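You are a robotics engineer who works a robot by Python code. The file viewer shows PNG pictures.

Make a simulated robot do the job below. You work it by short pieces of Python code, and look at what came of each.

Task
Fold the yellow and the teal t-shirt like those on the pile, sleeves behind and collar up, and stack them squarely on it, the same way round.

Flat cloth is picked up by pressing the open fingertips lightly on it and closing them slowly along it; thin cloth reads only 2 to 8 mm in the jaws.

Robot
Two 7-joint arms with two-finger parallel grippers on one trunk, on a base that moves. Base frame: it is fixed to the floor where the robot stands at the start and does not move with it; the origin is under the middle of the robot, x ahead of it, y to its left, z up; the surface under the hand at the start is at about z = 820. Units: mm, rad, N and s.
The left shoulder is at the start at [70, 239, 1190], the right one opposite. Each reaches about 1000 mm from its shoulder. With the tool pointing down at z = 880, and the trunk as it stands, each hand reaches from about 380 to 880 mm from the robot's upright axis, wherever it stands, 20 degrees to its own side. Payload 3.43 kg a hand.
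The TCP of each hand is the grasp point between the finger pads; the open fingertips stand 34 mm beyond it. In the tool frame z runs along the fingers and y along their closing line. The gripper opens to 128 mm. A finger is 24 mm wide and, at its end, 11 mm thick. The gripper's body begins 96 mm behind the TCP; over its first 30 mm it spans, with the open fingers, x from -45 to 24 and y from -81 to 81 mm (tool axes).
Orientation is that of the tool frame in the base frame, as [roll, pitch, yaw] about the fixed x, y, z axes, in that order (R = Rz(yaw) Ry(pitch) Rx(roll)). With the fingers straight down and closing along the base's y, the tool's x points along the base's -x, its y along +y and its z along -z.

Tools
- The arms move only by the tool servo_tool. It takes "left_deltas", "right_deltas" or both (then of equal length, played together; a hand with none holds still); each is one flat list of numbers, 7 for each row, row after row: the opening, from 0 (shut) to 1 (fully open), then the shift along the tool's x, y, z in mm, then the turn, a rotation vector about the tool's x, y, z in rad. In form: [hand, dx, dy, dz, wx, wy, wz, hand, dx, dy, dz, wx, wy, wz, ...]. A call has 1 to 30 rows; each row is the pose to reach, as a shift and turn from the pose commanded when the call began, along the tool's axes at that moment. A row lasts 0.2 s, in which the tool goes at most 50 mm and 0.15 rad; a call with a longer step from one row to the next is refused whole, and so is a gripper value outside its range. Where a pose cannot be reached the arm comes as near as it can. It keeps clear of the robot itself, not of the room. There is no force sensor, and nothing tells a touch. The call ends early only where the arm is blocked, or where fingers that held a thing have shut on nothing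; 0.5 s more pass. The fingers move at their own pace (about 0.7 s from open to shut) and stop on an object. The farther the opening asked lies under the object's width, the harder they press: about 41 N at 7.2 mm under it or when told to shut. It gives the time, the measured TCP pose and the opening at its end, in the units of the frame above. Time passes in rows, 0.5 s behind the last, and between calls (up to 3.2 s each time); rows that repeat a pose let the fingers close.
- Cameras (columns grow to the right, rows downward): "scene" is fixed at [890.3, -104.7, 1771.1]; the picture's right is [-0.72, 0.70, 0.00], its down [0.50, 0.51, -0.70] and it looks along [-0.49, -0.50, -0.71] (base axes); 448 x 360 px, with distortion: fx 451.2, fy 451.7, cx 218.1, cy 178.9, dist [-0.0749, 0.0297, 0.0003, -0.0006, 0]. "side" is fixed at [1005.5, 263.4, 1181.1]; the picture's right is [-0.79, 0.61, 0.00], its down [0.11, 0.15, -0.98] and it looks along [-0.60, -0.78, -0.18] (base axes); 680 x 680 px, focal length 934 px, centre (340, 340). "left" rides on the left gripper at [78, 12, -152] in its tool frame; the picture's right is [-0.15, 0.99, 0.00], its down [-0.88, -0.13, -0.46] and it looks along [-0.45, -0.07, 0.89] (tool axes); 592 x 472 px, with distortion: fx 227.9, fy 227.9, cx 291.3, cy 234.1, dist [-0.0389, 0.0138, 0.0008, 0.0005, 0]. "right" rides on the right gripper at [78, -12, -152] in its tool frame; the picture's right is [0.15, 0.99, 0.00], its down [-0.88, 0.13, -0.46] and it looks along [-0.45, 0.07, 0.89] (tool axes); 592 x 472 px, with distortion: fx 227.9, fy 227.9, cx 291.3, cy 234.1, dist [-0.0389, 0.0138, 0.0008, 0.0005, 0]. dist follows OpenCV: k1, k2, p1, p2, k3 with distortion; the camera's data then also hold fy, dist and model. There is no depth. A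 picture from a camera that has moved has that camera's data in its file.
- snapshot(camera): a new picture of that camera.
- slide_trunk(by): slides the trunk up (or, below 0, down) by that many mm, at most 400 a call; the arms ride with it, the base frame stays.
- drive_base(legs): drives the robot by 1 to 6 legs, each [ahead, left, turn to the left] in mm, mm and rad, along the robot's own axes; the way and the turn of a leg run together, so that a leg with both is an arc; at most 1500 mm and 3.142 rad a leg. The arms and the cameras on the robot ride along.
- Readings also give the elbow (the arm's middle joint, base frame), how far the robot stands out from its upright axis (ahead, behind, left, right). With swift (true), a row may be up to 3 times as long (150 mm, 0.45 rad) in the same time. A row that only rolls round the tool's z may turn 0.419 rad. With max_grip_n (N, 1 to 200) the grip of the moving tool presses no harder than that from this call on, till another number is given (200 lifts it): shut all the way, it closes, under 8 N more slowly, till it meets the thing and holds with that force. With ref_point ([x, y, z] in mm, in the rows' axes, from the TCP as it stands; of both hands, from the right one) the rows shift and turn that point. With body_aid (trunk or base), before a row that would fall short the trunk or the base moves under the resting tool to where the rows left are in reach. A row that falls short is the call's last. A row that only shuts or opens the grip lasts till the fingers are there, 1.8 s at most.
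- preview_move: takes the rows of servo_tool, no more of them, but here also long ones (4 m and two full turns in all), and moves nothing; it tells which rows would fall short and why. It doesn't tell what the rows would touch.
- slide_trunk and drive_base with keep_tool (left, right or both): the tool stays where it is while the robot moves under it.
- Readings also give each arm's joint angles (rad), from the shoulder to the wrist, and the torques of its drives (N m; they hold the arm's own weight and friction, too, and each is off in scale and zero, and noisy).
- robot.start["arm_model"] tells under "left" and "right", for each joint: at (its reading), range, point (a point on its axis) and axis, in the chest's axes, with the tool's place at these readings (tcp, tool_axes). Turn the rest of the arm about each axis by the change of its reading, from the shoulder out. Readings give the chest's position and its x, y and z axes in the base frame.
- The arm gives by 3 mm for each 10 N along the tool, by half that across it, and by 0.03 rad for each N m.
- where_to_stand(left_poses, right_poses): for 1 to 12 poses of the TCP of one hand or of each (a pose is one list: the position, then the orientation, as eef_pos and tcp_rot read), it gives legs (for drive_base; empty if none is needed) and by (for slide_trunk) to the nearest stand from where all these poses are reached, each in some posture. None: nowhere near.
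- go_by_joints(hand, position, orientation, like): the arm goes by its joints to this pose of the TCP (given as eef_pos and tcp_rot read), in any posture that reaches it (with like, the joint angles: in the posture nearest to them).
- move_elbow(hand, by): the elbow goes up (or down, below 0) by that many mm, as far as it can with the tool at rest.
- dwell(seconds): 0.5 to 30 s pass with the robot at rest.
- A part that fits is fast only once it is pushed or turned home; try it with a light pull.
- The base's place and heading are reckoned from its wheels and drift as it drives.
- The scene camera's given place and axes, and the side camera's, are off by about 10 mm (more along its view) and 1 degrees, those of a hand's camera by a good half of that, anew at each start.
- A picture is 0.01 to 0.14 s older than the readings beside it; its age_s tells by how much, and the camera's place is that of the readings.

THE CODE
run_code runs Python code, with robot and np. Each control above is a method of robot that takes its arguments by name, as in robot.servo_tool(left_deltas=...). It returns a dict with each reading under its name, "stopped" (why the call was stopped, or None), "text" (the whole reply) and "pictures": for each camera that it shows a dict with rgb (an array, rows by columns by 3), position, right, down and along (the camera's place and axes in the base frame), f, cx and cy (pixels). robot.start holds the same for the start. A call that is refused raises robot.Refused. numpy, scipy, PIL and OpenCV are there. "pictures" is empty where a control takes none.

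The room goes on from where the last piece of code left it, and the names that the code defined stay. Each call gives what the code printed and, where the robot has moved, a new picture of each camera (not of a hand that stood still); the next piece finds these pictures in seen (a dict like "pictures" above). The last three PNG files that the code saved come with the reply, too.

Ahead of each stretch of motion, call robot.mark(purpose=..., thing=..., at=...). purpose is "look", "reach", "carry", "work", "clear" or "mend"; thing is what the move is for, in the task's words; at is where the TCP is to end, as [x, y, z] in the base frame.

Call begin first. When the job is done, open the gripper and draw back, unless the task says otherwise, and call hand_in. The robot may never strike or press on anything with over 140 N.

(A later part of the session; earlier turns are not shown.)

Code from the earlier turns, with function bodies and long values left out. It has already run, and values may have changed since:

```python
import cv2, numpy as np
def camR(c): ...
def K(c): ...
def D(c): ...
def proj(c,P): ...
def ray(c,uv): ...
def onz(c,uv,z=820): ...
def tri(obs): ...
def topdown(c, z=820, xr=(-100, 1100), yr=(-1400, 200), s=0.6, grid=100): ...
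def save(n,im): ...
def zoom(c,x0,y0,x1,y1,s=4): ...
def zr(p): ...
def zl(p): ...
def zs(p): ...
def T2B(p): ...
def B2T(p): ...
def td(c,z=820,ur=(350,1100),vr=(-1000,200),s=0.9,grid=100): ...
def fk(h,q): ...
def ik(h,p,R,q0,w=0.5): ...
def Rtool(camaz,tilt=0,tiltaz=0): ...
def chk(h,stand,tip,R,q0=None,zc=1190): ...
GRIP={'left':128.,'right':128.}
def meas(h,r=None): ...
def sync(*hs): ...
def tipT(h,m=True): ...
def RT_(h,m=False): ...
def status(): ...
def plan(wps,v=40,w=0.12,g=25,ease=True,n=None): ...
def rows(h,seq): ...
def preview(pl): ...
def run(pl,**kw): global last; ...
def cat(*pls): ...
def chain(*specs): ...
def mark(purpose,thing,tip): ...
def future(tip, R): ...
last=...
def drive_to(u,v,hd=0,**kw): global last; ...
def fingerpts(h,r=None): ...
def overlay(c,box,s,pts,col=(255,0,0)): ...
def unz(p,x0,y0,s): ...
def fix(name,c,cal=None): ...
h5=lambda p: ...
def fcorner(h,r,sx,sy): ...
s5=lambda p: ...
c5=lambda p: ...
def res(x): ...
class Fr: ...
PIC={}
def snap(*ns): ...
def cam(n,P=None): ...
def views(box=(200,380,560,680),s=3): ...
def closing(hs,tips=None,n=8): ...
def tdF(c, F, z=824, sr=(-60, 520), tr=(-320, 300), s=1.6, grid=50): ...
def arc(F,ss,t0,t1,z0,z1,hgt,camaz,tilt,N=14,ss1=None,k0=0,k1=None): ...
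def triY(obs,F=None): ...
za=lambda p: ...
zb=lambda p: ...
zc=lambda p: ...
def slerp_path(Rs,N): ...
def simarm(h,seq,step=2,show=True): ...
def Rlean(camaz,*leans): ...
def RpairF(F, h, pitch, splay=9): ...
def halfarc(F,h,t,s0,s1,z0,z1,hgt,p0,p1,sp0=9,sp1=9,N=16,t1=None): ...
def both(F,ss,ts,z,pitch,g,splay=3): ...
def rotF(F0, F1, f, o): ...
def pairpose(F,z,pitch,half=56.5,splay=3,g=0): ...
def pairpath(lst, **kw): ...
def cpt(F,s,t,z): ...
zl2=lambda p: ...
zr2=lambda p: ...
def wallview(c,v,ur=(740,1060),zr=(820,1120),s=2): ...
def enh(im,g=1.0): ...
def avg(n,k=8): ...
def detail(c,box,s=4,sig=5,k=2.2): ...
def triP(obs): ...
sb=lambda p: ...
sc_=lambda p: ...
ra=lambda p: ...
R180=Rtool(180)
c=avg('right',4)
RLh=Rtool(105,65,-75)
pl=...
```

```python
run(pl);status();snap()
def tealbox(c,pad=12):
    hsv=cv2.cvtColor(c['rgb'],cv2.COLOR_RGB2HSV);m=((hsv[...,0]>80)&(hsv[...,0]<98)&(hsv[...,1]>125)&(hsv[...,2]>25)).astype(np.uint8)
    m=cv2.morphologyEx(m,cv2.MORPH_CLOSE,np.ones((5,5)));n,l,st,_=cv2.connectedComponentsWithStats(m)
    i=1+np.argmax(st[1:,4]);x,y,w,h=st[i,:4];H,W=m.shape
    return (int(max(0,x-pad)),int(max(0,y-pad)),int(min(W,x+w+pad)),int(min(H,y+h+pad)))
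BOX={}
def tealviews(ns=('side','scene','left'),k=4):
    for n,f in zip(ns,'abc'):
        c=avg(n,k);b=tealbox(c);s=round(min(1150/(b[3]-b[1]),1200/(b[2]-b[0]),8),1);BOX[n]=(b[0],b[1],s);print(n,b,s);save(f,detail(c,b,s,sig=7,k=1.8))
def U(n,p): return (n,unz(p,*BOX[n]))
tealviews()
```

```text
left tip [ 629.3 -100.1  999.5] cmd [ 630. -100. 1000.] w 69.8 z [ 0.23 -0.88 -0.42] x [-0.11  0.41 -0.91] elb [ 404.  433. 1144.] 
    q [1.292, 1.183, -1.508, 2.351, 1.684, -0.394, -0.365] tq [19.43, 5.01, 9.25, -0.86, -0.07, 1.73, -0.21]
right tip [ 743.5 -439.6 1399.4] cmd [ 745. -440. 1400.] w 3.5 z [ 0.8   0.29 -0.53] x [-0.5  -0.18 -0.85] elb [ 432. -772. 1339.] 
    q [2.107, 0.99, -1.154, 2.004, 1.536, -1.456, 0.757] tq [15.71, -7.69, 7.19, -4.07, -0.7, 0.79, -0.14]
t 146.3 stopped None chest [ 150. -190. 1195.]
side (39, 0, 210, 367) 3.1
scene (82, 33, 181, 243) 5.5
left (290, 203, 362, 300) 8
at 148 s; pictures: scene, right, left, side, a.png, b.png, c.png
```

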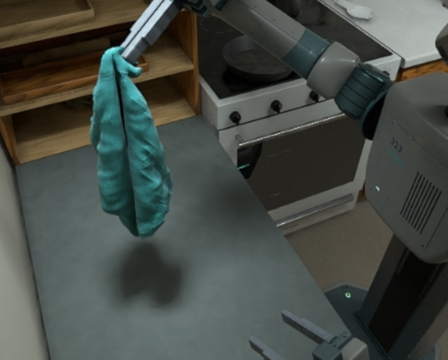

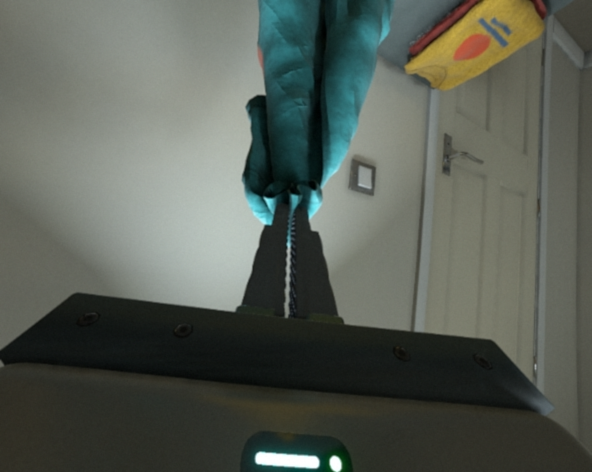

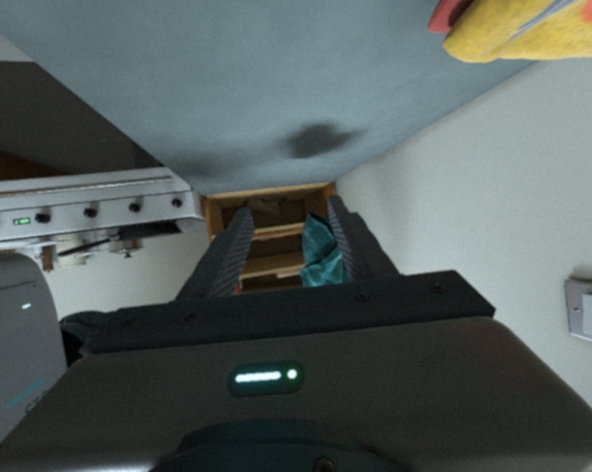

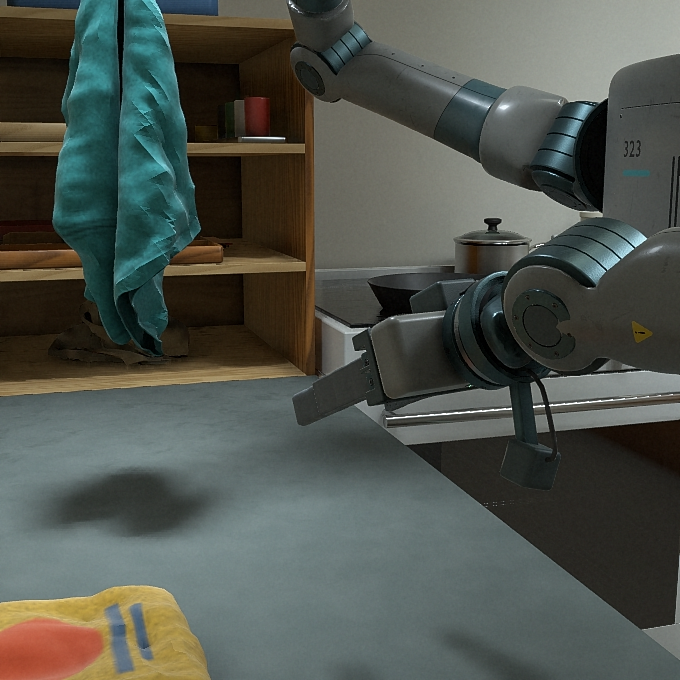

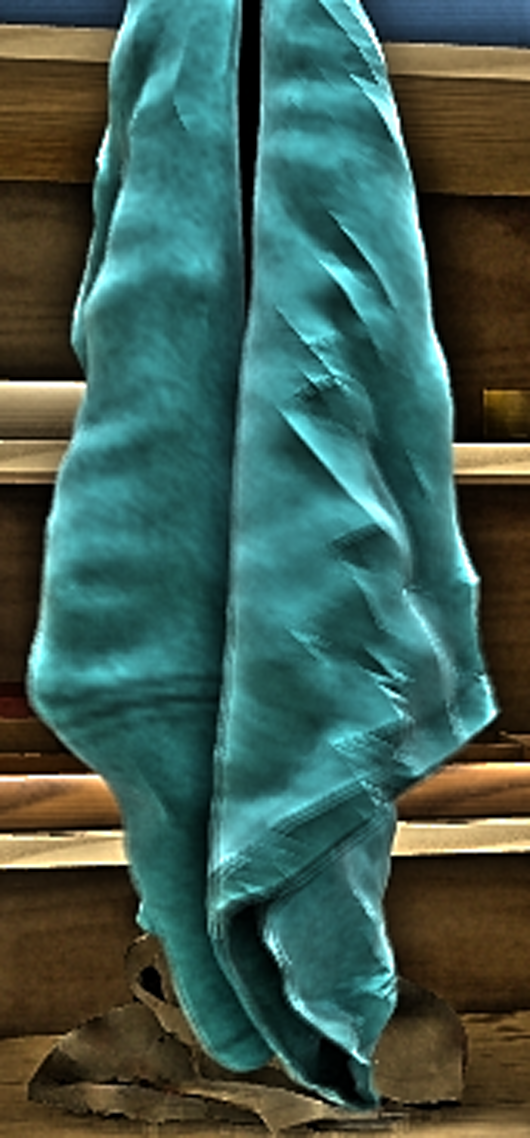

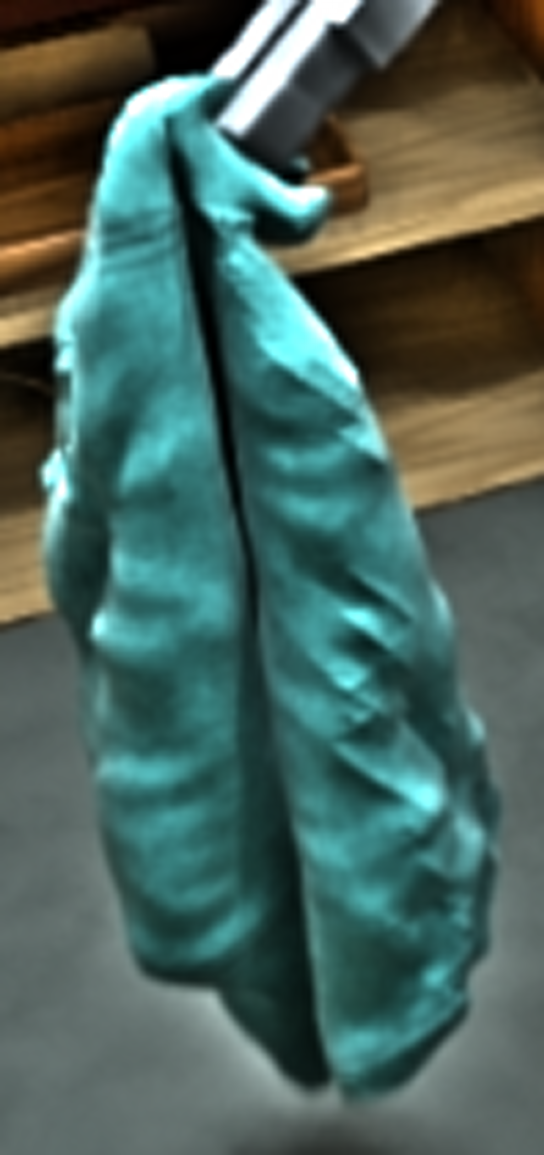

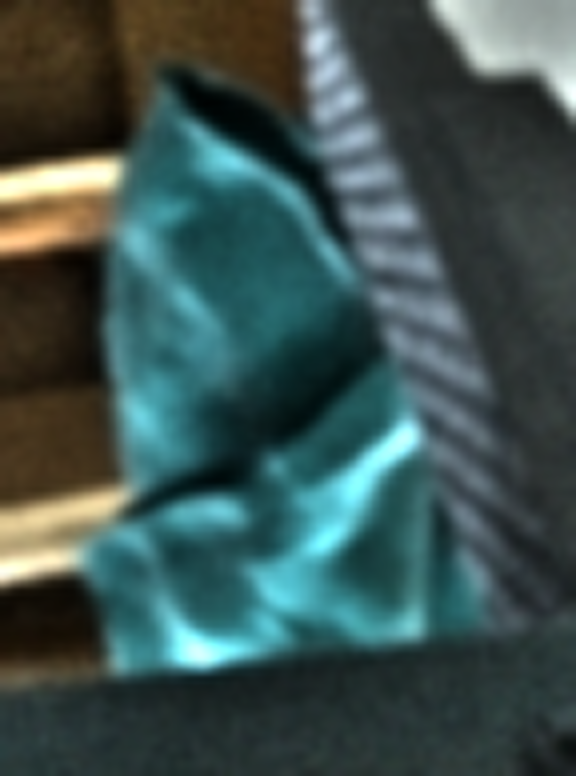

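```python
PG=dict(PIC)
print('shoulder');triY([U('side',(32,690)),U('scene',(135,965))])
print('sleeve low');triY([U('side',(240,1070)),U('scene',(315,1088))])
print('hem low');triY([U('side',(372,1103)),U('left',(172,68))])
print('hem near');triY([U('side',(495,715)),U('left',(85,555)),U('scene',(465,1005))])
print('held seam');print(B2T(onz(cam('scene'),unz((140,240),*BOX['scene']),1340)))
pl=plan({'right':[((725,-425,1410),Rtool(245,56,65),0),((690,-400,1415),Rtool(290,55,110),0)]},v=30,w=0.12);preview(pl)
o=simarm('right',pl['right'],4)
```

```text
shoulder
[ 839.5 -389.7 1129.8]  [4.2 4.2]
sleeve low
[ 780.7 -419.2  997.3]  [2.2 2.2]
hem low
[ 739.9 -410.2  983.7]  [1. 1.]
hem near
[ 705.5 -353.8 1110.4]  [11.  21.8 27. ]
held seam
[[ 767.63 -500.32 1340.  ]]
15 rows; every row is in reach
[ 744. -439. 1401.] e 0.0 elb [ 430. -772. 1333.] wr [ 533. -529. 1544.] [ 2.08  1.   -1.14  1.97  1.57 -1.42  0.68]
[ 732. -430. 1406.] e 0.0 elb [ 441. -776. 1303.] wr [ 583. -600. 1555.] [ 1.94  1.01 -0.99  1.76  1.92 -1.39  0.11]
[ 718. -420. 1411.] e 0.0 elb [ 485. -746. 1294.] wr [ 658. -635. 1563.] [ 1.85  0.89 -0.88  1.48  2.2  -1.59 -0.34]
[ 698. -405. 1414.] e 0.0 elb [ 536. -690. 1304.] wr [ 737. -623. 1568.] [ 1.83  0.71 -0.83  1.2   2.37 -1.88 -0.66]
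[ 690. -400. 1415.] e 0.0 elb [ 549. -668. 1317.] wr [ 766. -608. 1570.] [ 1.86  0.65 -0.88  1.09  2.45 -1.99 -0.78]
at 150 s; pictures: scene, side
```

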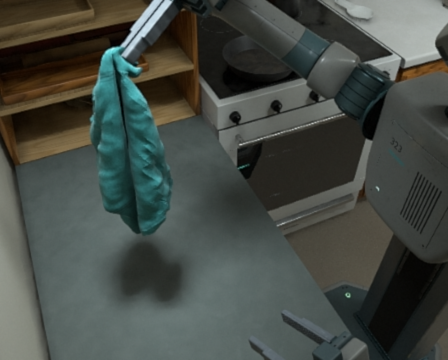

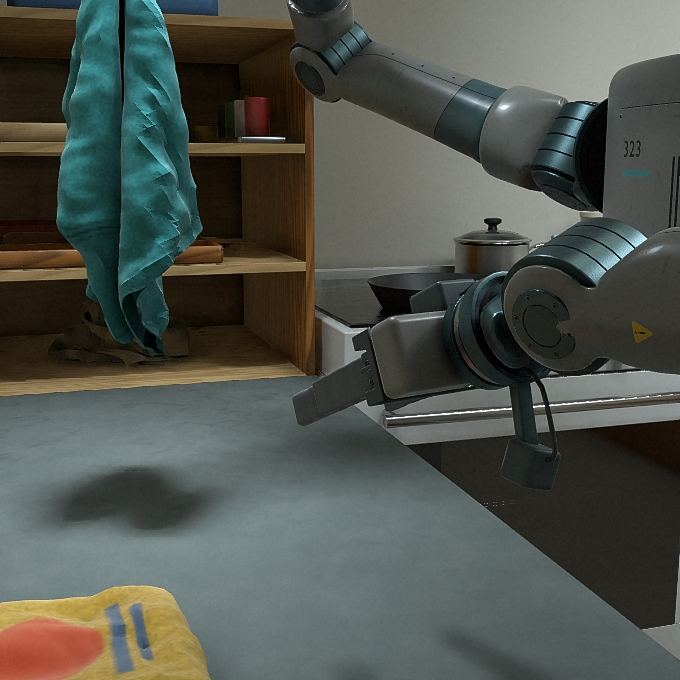

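```python
mark('carry','teal t-shirt',(680,-420,1400))
pl=plan({'right':[((715,-430,1402),Rtool(238,58,58),0),((680,-420,1400),Rtool(275,58,95),0)]},v=30,w=0.09);run(pl);status();snap()
tealviews(k=1)
```

```text
left tip [629.1 -99.8 999.9] cmd [ 630. -100. 1000.] w 69.8 z [ 0.23 -0.88 -0.42] x [-0.11  0.41 -0.91] elb [ 403.  434. 1144.] 
    q [1.293, 1.185, -1.506, 2.351, 1.686, -0.394, -0.365] tq [18.84, 3.54, 9.26, -0.69, 0.09, 1.6, -0.45]
right tip [ 678.6 -420.1 1399.7] cmd [ 680. -420. 1400.] w 3.0 z [-0.07  0.84 -0.53] x [ 0.04 -0.53 -0.85] elb [ 497. -741. 1286.] 
    q [1.817, 0.867, -0.895, 1.391, 2.447, -1.716, -0.602] tq [21.11, -4.75, 6.89, -0.65, 0.77, 0.79, -0.14]
t 154.3 stopped None chest [ 151. -190. 1194.]
side (120, 0, 310, 362) 3.2
scene (132, 38, 236, 238) 5.8
left (240, 204, 339, 305) 8
at 155 s; pictures: scene, right, side, a.png, b.png, c.png
```

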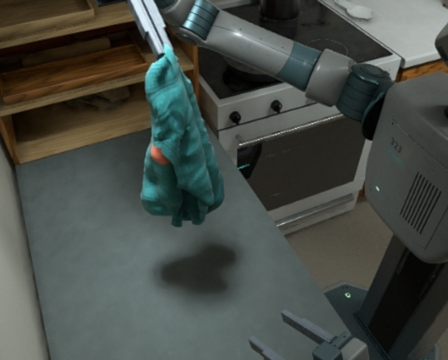

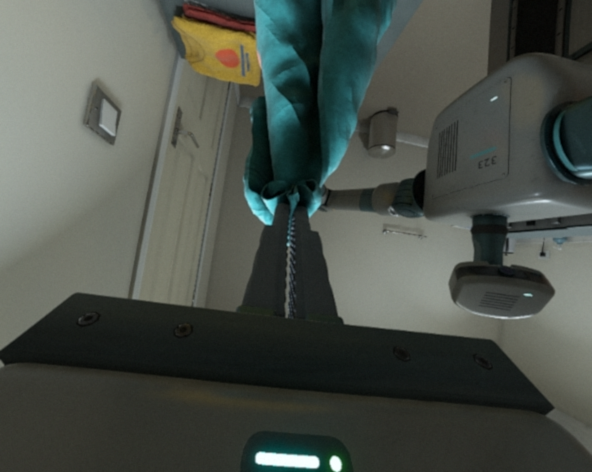

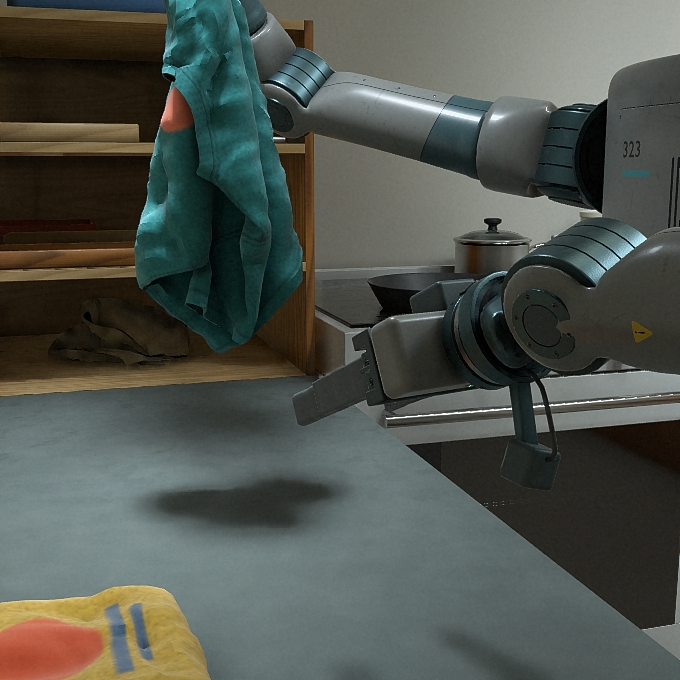

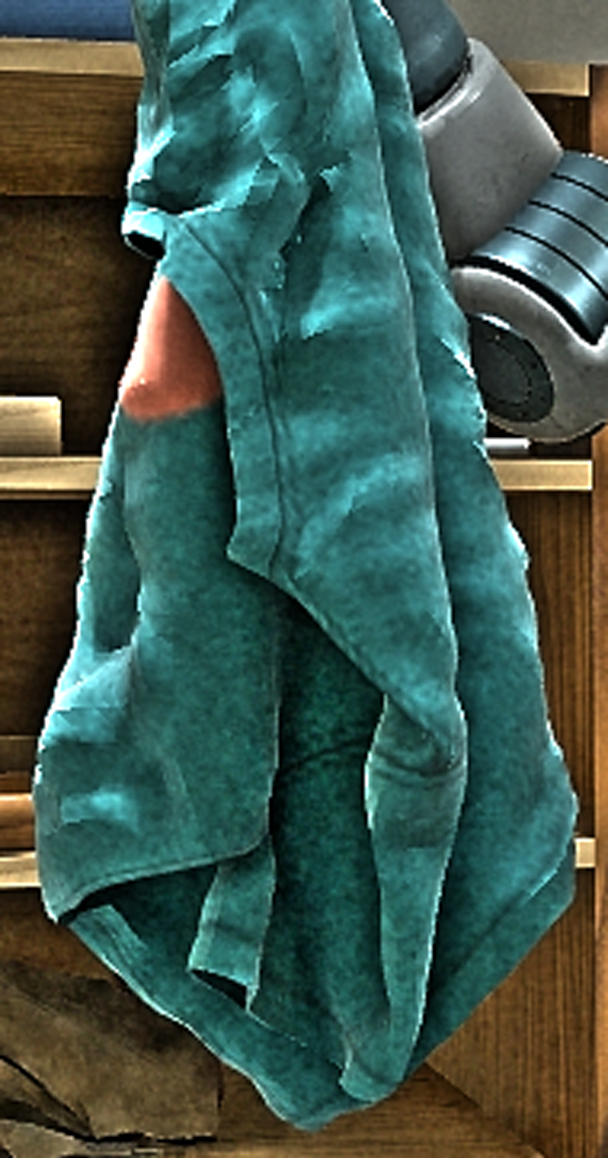

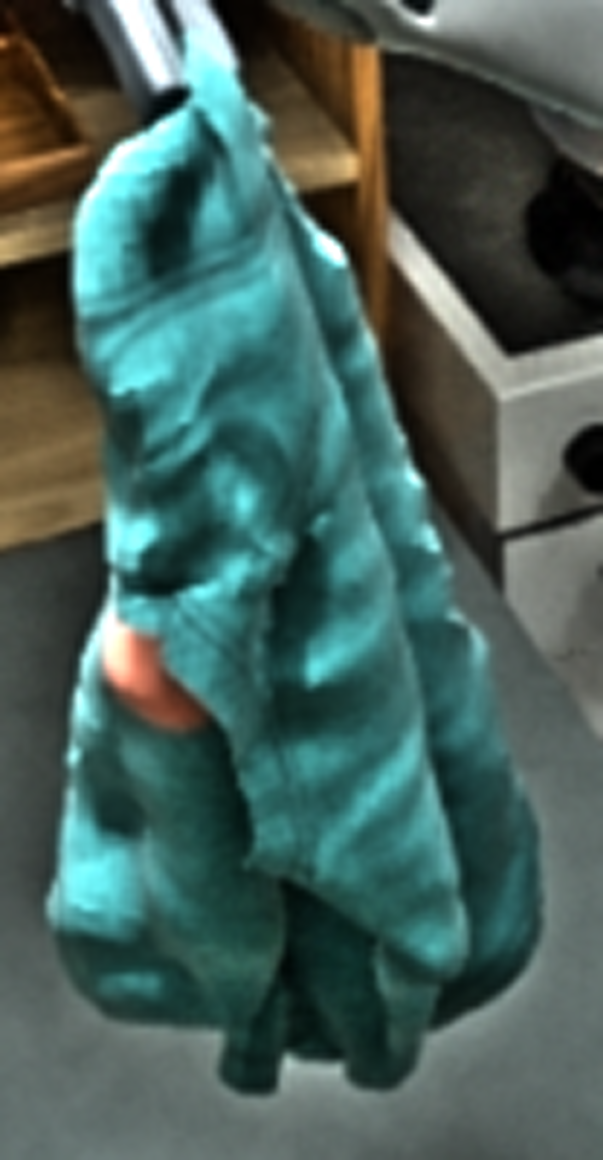

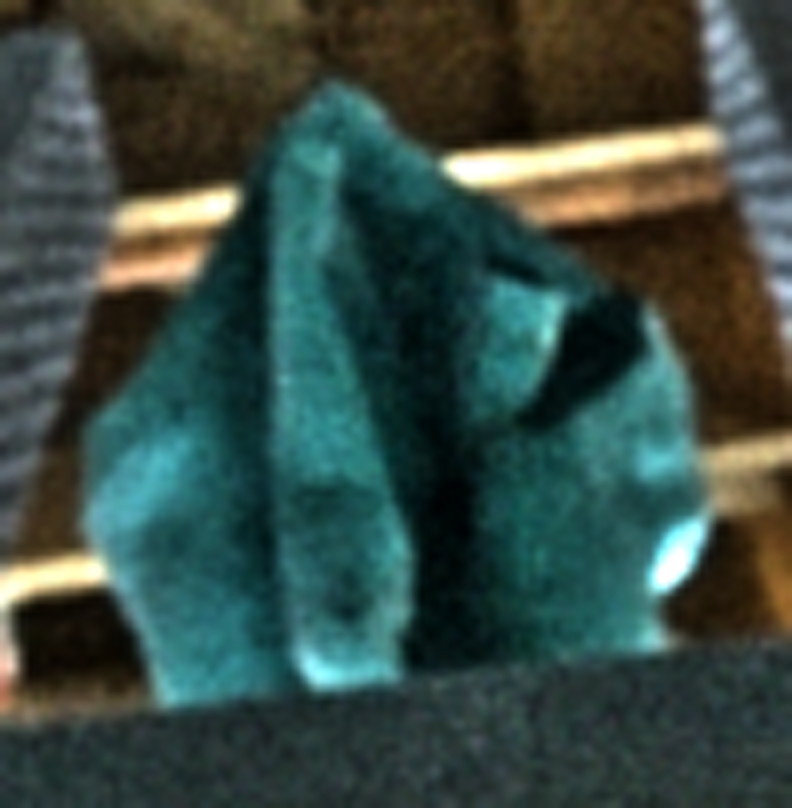

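```python
print('ridge end');q0=triY([U('side',(372,1095)),U('scene',(385,1085)),U('left',(310,150))])
print('armhole top');q1=triY([U('side',(435,772)),U('scene',(440,975)),U('left',(345,680))])
print('underarm cuff');q2=triY([U('side',(220,978)),U('scene',(250,1088)),U('left',(530,285))])
print('collar tips');triY([U('side',(232,555)),U('scene',(248,860))]);triY([U('side',(128,215)),U('scene',(115,605))])
print('hem low');triY([U('side',(305,1128)),U('left',(335,82))])
b0=BOX['side'];c=avg('side',1);im=detail(c,(190,230,290,362),8,7,1.8);save('a',im)
c=avg('left',3);save('b',detail(c,(240,204,339,305),8,7,1.8))
```

```text
ridge end
[ 657.2 -379.8  999.9]  [4.2 2.9 1.5]
armhole top
[ 647.1 -323.7 1118.8]  [ 8.4  5.4 12. ]
underarm cuff
[ 710.4 -366.4 1043.1]  [2.1 1.6 2.7]
collar tips
[ 707.7 -347.1 1176.9]  [0.5 0.5]
[ 733.8 -366.5 1278.4]  [1.2 1.2]
hem low
[ 674.1 -438.5  978.7]  [0. 0.]
at 156 s; pictures: a.png, b.png
```

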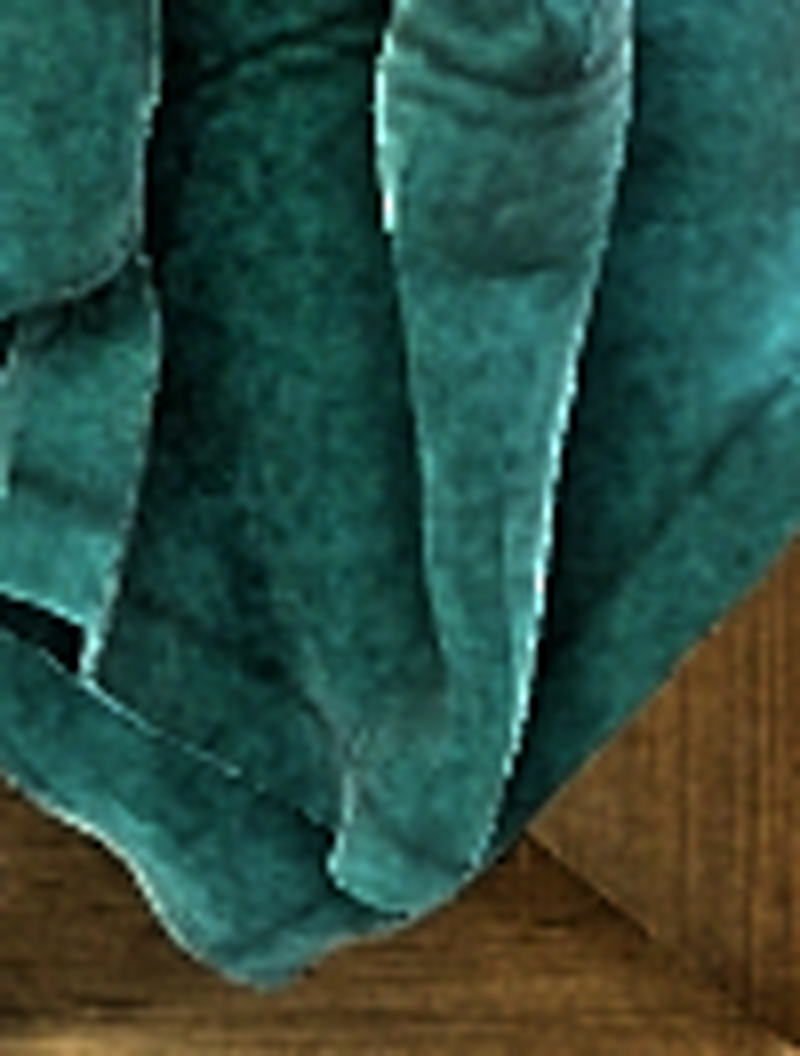

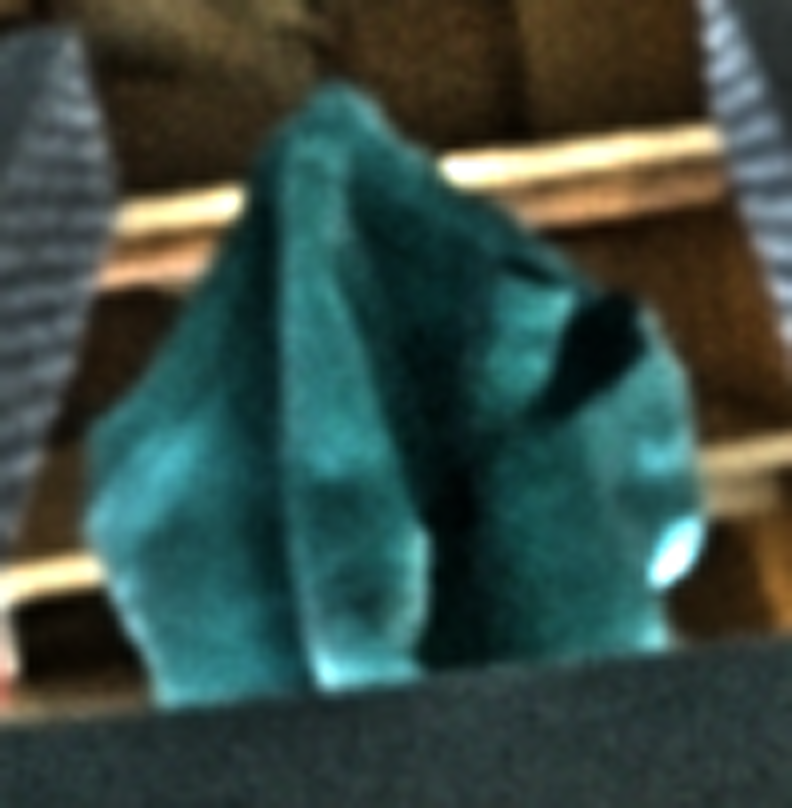

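```python
RLg=Rtool(102,88,-78);dg=RLg[:,2];G=np.array([657,-388,1024.])
mark('reach','teal t-shirt sleeve',G-[0,0,34])
pl=plan({'left':[(G-62*dg,RLg,44)]},v=35);preview(pl);run(pl);status();snap()
c=avg('left',3);fp=fingerpts('left');save('a',detail(c,(220,130,370,300),6,7,1.8))
save('b',detail(PIC['scene'],(150,160,260,260),8,7,1.8));save('c',detail(PIC['side'],(170,230,330,380),6,7,1.8))
```

```text
8 rows; every row is in reach
left tip [ 643.4 -327.5 1025.6] cmd [ 644.1 -327.4 1026.2] w 45.8 z [ 0.2  -0.98 -0.04] x [-0.01  0.04 -1.  ] elb [512. 259. 963.] 
    q [0.873, 0.583, -1.204, 2.197, 0.826, -0.321, 0.23] tq [27.12, 2.73, 9.3, 0.71, -0.14, 1.93, -0.22]
right tip [ 678.4 -420.9 1399.3] cmd [ 680. -420. 1400.] w 3.0 z [-0.07  0.85 -0.53] x [ 0.05 -0.52 -0.85] elb [ 497. -742. 1285.] 
    q [1.812, 0.871, -0.892, 1.398, 2.45, -1.709, -0.604] tq [21.41, -4.18, 6.9, -0.17, 0.66, 0.89, -0.1]
t 159.1 stopped None chest [ 151. -191. 1194.]
at 159 s; pictures: scene, left, side, a.png, b.png, c.png
```

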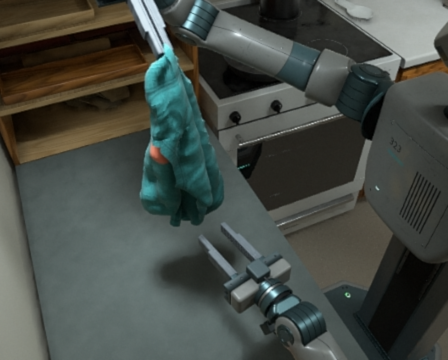

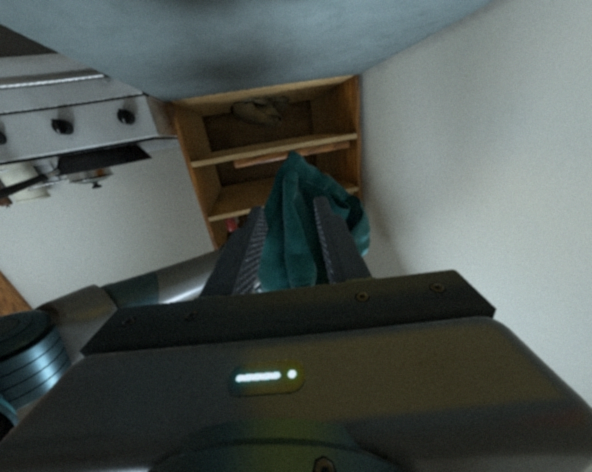

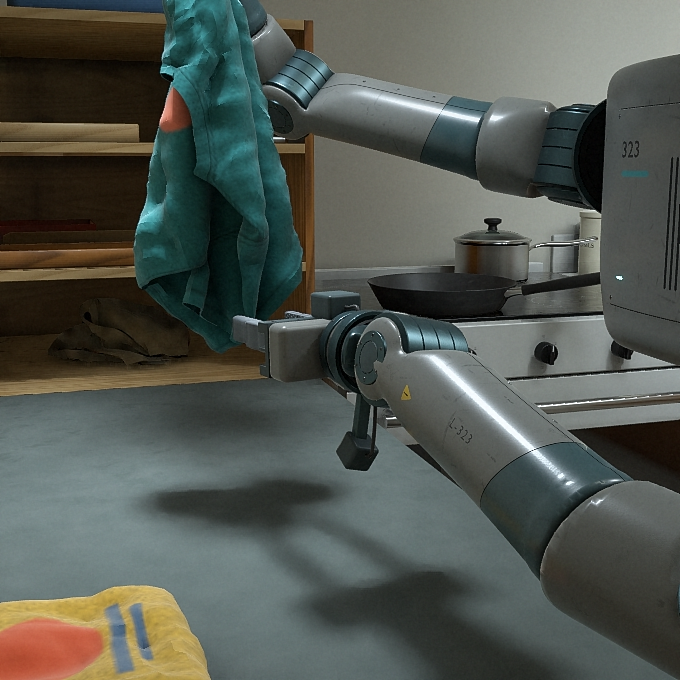

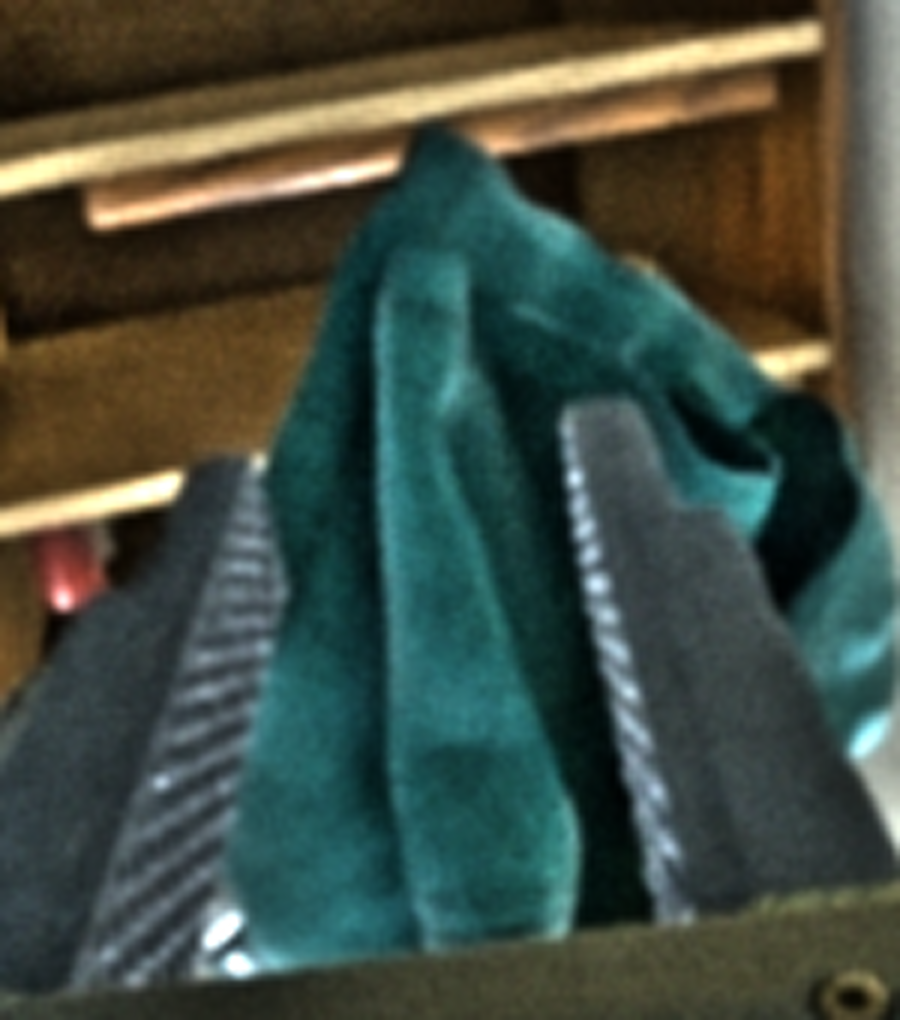

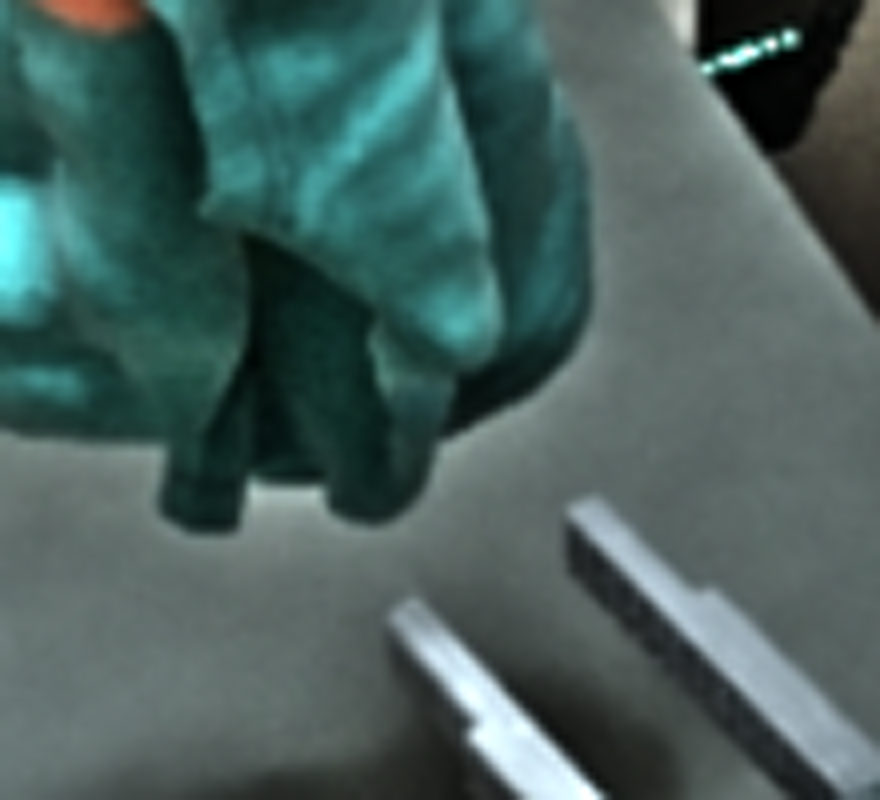

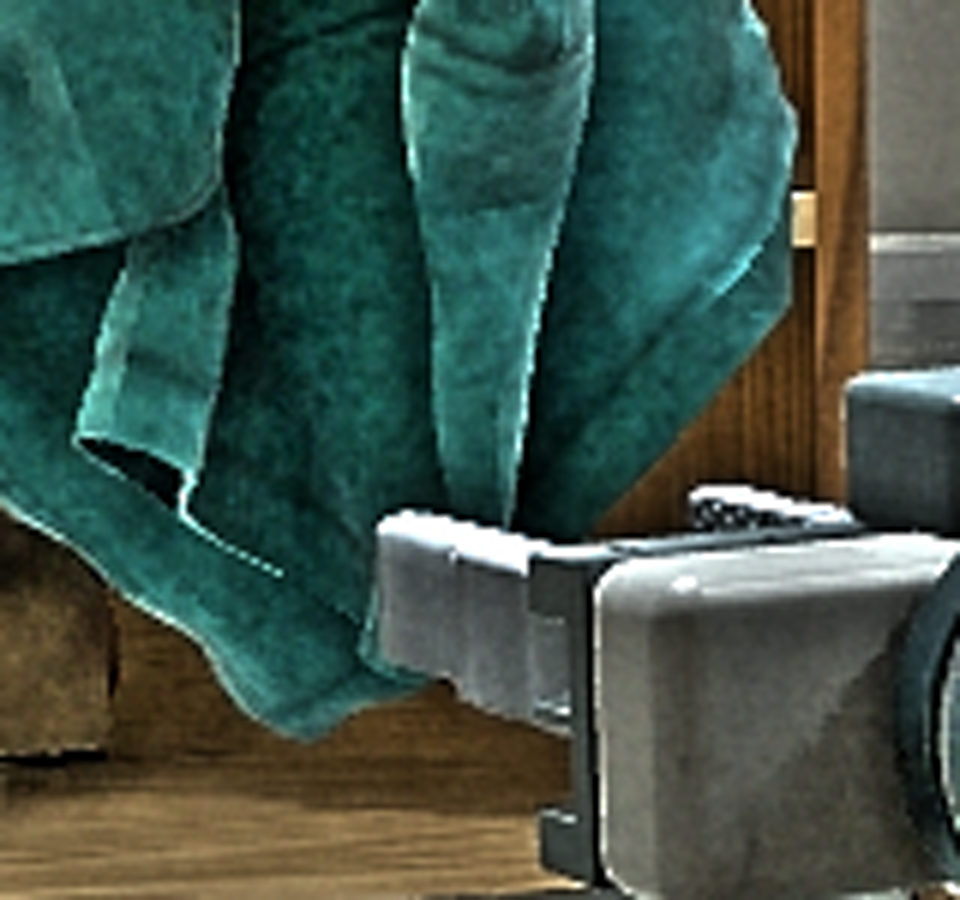

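```python
q0=triY([('left',unz((427,252),220,130,6)),('scene',unz((375,522),150,160,8))])
print(B2T(tri([(cam('left'),unz((427,252),220,130,6)),(cam('side'),(238.5,343.5))])[0]).round(1))
G=np.array([q0[0]+0.5,q0[1]-9,q0[2]+25]);print(G)
pl=chain(({'left':[(G,RLg,40)]},dict(v=18)))
run(pl);status();snap();c=avg('left',3);save('a',detail(c,(220,130,370,300),6,7,1.8));save('b',detail(PIC['scene'],(150,160,260,260),8,7,1.8))
```

```text
[ 658.1 -380.3  998.7]  [0.6 0.6]
[ 658.6 -379.8  998.4]
[ 658.57 -389.35 1023.71]
left tip [ 657.5 -389.  1022.9] cmd [ 658.6 -389.3 1023.7] w 41.5 z [ 0.2  -0.98 -0.04] x [-0.01  0.04 -1.  ] elb [533. 195. 943.] 
    q [0.867, 0.419, -1.194, 2.089, 0.77, -0.379, 0.237] tq [28.74, 1.21, 10.03, 1.45, -0.26, 1.72, -0.14]
right tip [ 678.2 -420.7 1399.4] cmd [ 680. -420. 1400.] w 3.0 z [-0.07  0.85 -0.53] x [ 0.05 -0.52 -0.85] elb [ 497. -742. 1285.] 
    q [1.813, 0.871, -0.892, 1.398, 2.45, -1.709, -0.604] tq [21.31, -4.04, 6.49, -0.4, 0.6, 0.86, -0.11]
t 160.7 stopped None chest [ 151. -191. 1194.]
at 161 s; pictures: scene, left, side, a.png, b.png
```

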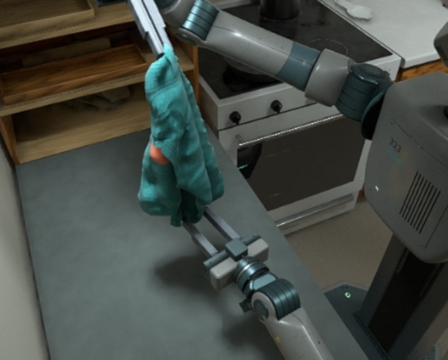

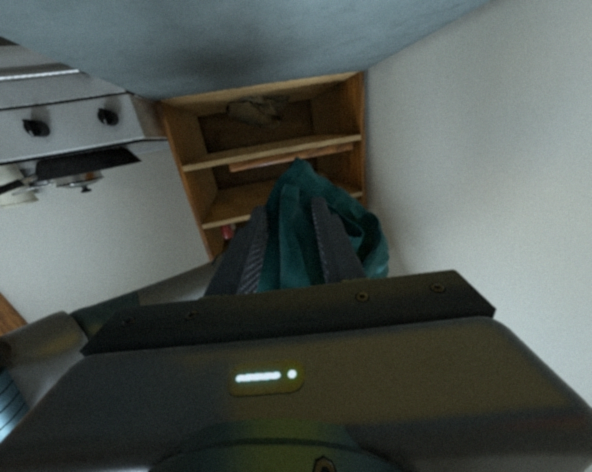

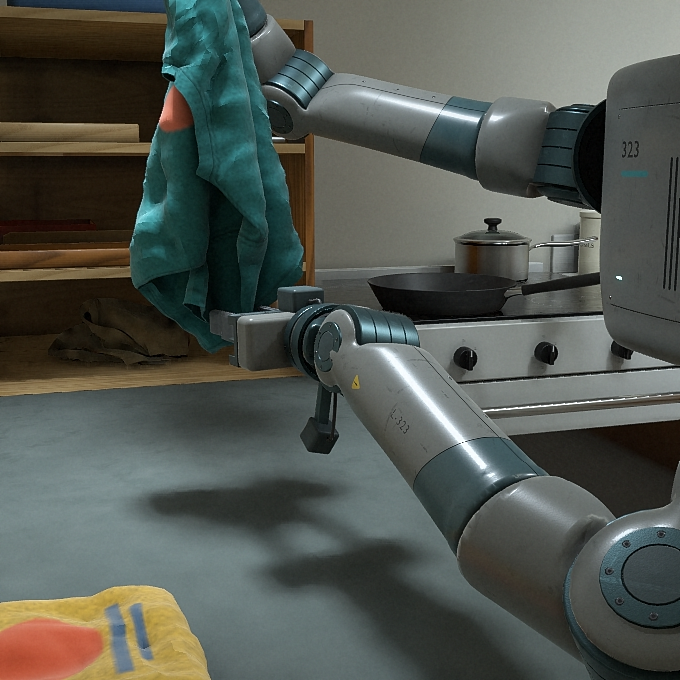

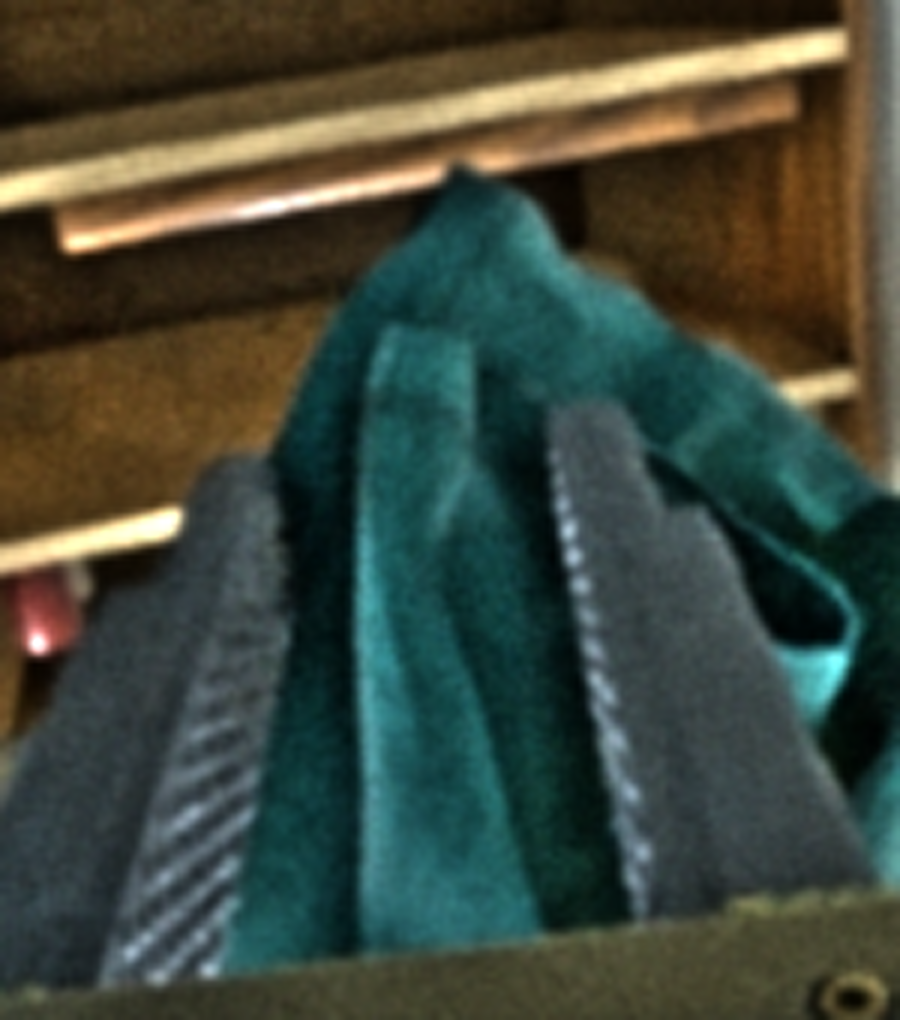

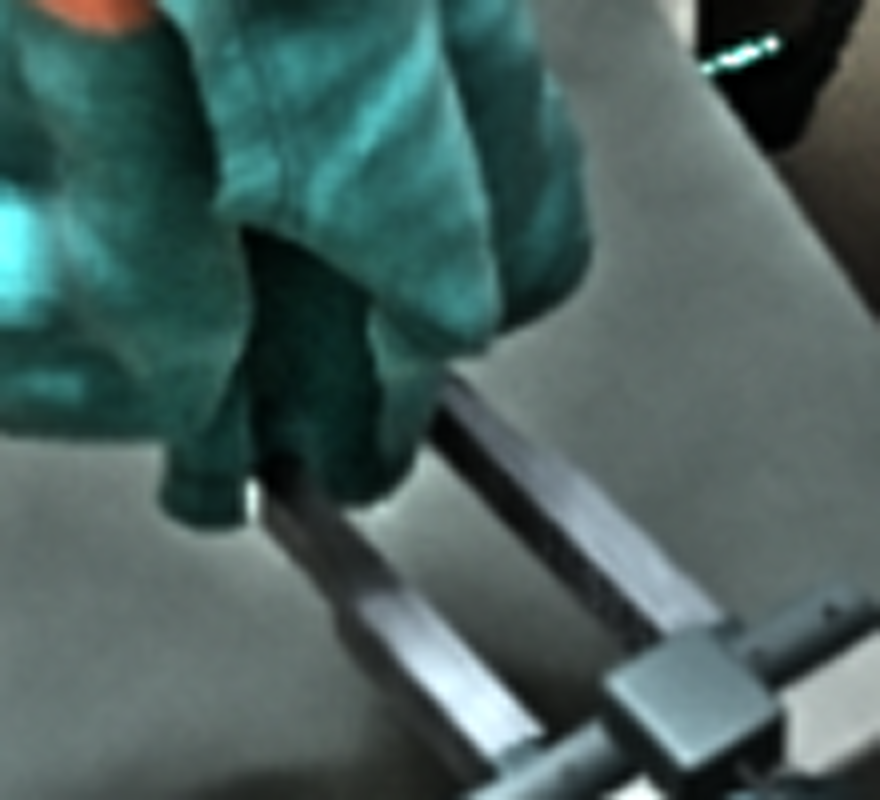

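```python
ok=run(chain(({'left':[(G+3*dg,RLg,0)]},dict(n=5,ease=False)),({'left':[(None,None,0)]},dict(n=1))));print(ok,last['left_gripper_width'],GRIP)
def pathLR(L,R): return {'left':[(p,r,0) for p,r in L],'right':[(p,r,0) for p,r in R]}
sp=pathLR([((690,-300,1070),Rtool(100,68,-75)),((760,-220,1170),Rtool(75,45,-60)),((840,-225,1260),Rtool(40,38,-40)),((890,-300,1290),Rtool(5,35,-20))],
          [((650,-440,1390),Rtool(262,52,90)),((600,-450,1350),Rtool(240,45,85)),((535,-400,1310),Rtool(210,42,80)),((495,-320,1290),Rtool(185,42,80))])
pl=plan(sp,v=32,w=0.11);preview(pl)
print([round(np.linalg.norm(a[0]+34*a[1][:,2]-b[0]-34*b[1][:,2])) for a,b in zip(pl['left'],pl['right'])])
o=simarm('right',pl['right'],5);o=simarm('left',pl['left'],5)
```

```text
True 2.5 {'left': np.float64(0.0), 'right': np.float64(0.0)}
25 rows; every row is in reach
[371, 361, 354, 352, 342, 334, 328, 326, 326, 329, 332, 328, 327, 328, 332, 338, 347, 355, 356, 358, 363, 370, 379, 390, 396]
[ 676. -423. 1399.] e 0.0 elb [ 495. -742. 1287.] wr [ 693. -649. 1545.] [ 1.82  0.88 -0.9   1.39  2.44 -1.72 -0.58]
[ 636. -443. 1379.] e 0.0 elb [ 453. -774. 1292.] wr [ 630. -650. 1552.] [ 1.88  0.99 -0.96  1.57  2.42 -1.7  -0.26]
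[ 598. -449. 1349.] e 0.0 elb [ 418. -796. 1289.] wr [ 581. -638. 1540.] [ 1.93  1.09 -1.01  1.75  2.41 -1.67  0.05]
[ 552. -413. 1320.] e 0.0 elb [ 392. -808. 1291.] wr [ 523. -594. 1518.] [ 1.99  1.15 -1.07  1.99  2.41 -1.52  0.53]
[ 516. -362. 1300.] e 0.0 elb [ 394. -803. 1309.] wr [ 485. -540. 1501.] [ 2.07  1.12 -1.13  2.17  2.4  -1.38  1.02]
[ 495. -320. 1290.] e 0.0 elb [ 405. -790. 1330.] wr [ 464. -498. 1491.] [ 2.14  1.07 -1.19  2.27  2.38 -1.26  1.36]
[ 663. -379. 1030.] e 0.0 elb [544. 203. 960.] wr [ 606. -117. 1053.] [ 0.92  0.44 -1.2   2.09  0.8  -0.42  0.25]
[ 710. -277. 1098.] e 0.0 elb [ 584.  265. 1128.] wr [ 641.  -52. 1231.] [ 1.36  0.6  -1.19  2.12  1.3  -0.85  0.02]
[ 762. -220. 1173.] e 0.0 elb [ 595.  250. 1242.] wr [ 666.  -56. 1365.] [ 1.67  0.56 -1.21  1.94  1.51 -1.2  -0.41]
[ 819. -224. 1237.] e 0.0 elb [ 606.  192. 1312.] wr [ 703. -102. 1448.] [ 1.84  0.41 -1.26  1.66  1.54 -1.37 -0.97]
[ 864. -261. 1274.] e 0.0 elb [ 609.  106. 1363.] wr [ 731. -180. 1495.] [ 1.96  0.21 -1.33  1.36  1.51 -1.47 -1.52]
[ 890. -300. 1290.] e 0.0 elb [ 602.   33. 1386.] wr [ 744. -247. 1511.] [ 2.02  0.04 -1.4   1.13  1.47 -1.49 -1.92]
at 169 s; pictures: scene, left, side
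```

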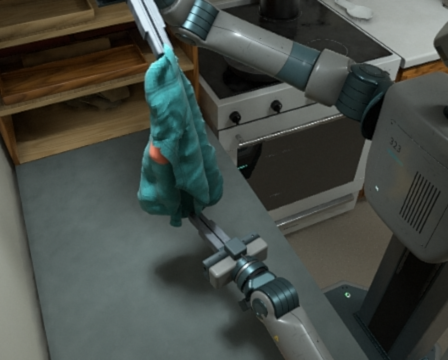

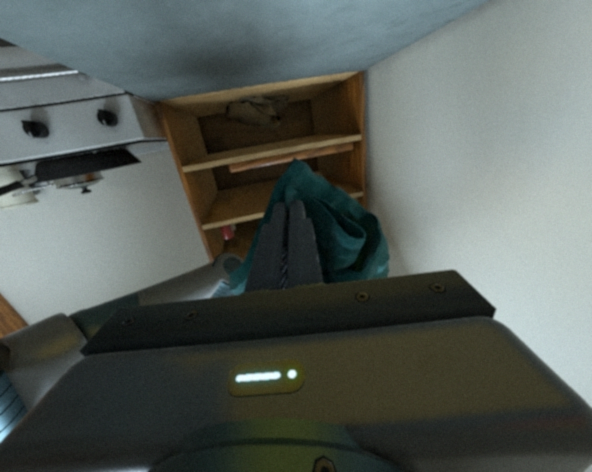

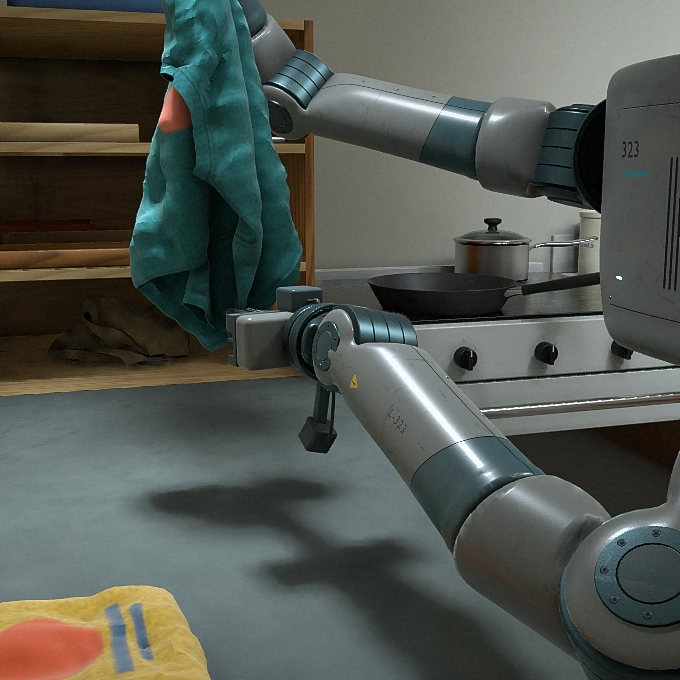

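```python
sp=pathLR([((690,-300,1070),Rtool(100,68,-75)),((760,-220,1170),Rtool(75,45,-60)),((835,-225,1255),Rtool(40,38,-40)),((872,-300,1280),Rtool(5,35,-20))],
          [((650,-440,1390),Rtool(262,52,90)),((600,-450,1350),Rtool(240,45,85)),((535,-400,1305),Rtool(210,42,80)),((497,-320,1280),Rtool(185,42,80))])
mark('carry','teal t-shirt',(685,-310,1280))
run(plan(sp,v=32,w=0.11));status();snap();tealviews(('side','scene'),1)
```

```text
left tip [ 871.8 -301.4 1279.5] cmd [ 872. -300. 1280.] w 2.5 z [ 0.54 -0.2  -0.82] x [0.84 0.14 0.52] elb [ 596.   51. 1399.] 
    q [2.056, 0.082, -1.463, 1.255, 1.522, -1.452, -1.829] tq [36.15, 4.26, 9.46, -4.56, -1.07, 0.99, -0.37]
right tip [ 495.9 -319.8 1278.4] cmd [ 497. -320. 1280.] w 3.0 z [ 0.12  0.66 -0.74] x [-0.98 -0.02 -0.18] elb [ 402. -792. 1330.] 
    q [2.143, 1.073, -1.204, 2.3, 2.365, -1.236, 1.361] tq [13.03, -7.97, 5.46, -6.26, -0.18, 0.85, 0.11]
t 175.0 stopped None chest [ 151. -192. 1195.]
side (0, 25, 448, 436) 2.7
scene (52, 148, 286, 297) 5.1
at 176 s; pictures: scene, right, left, side, a.png, b.png
```

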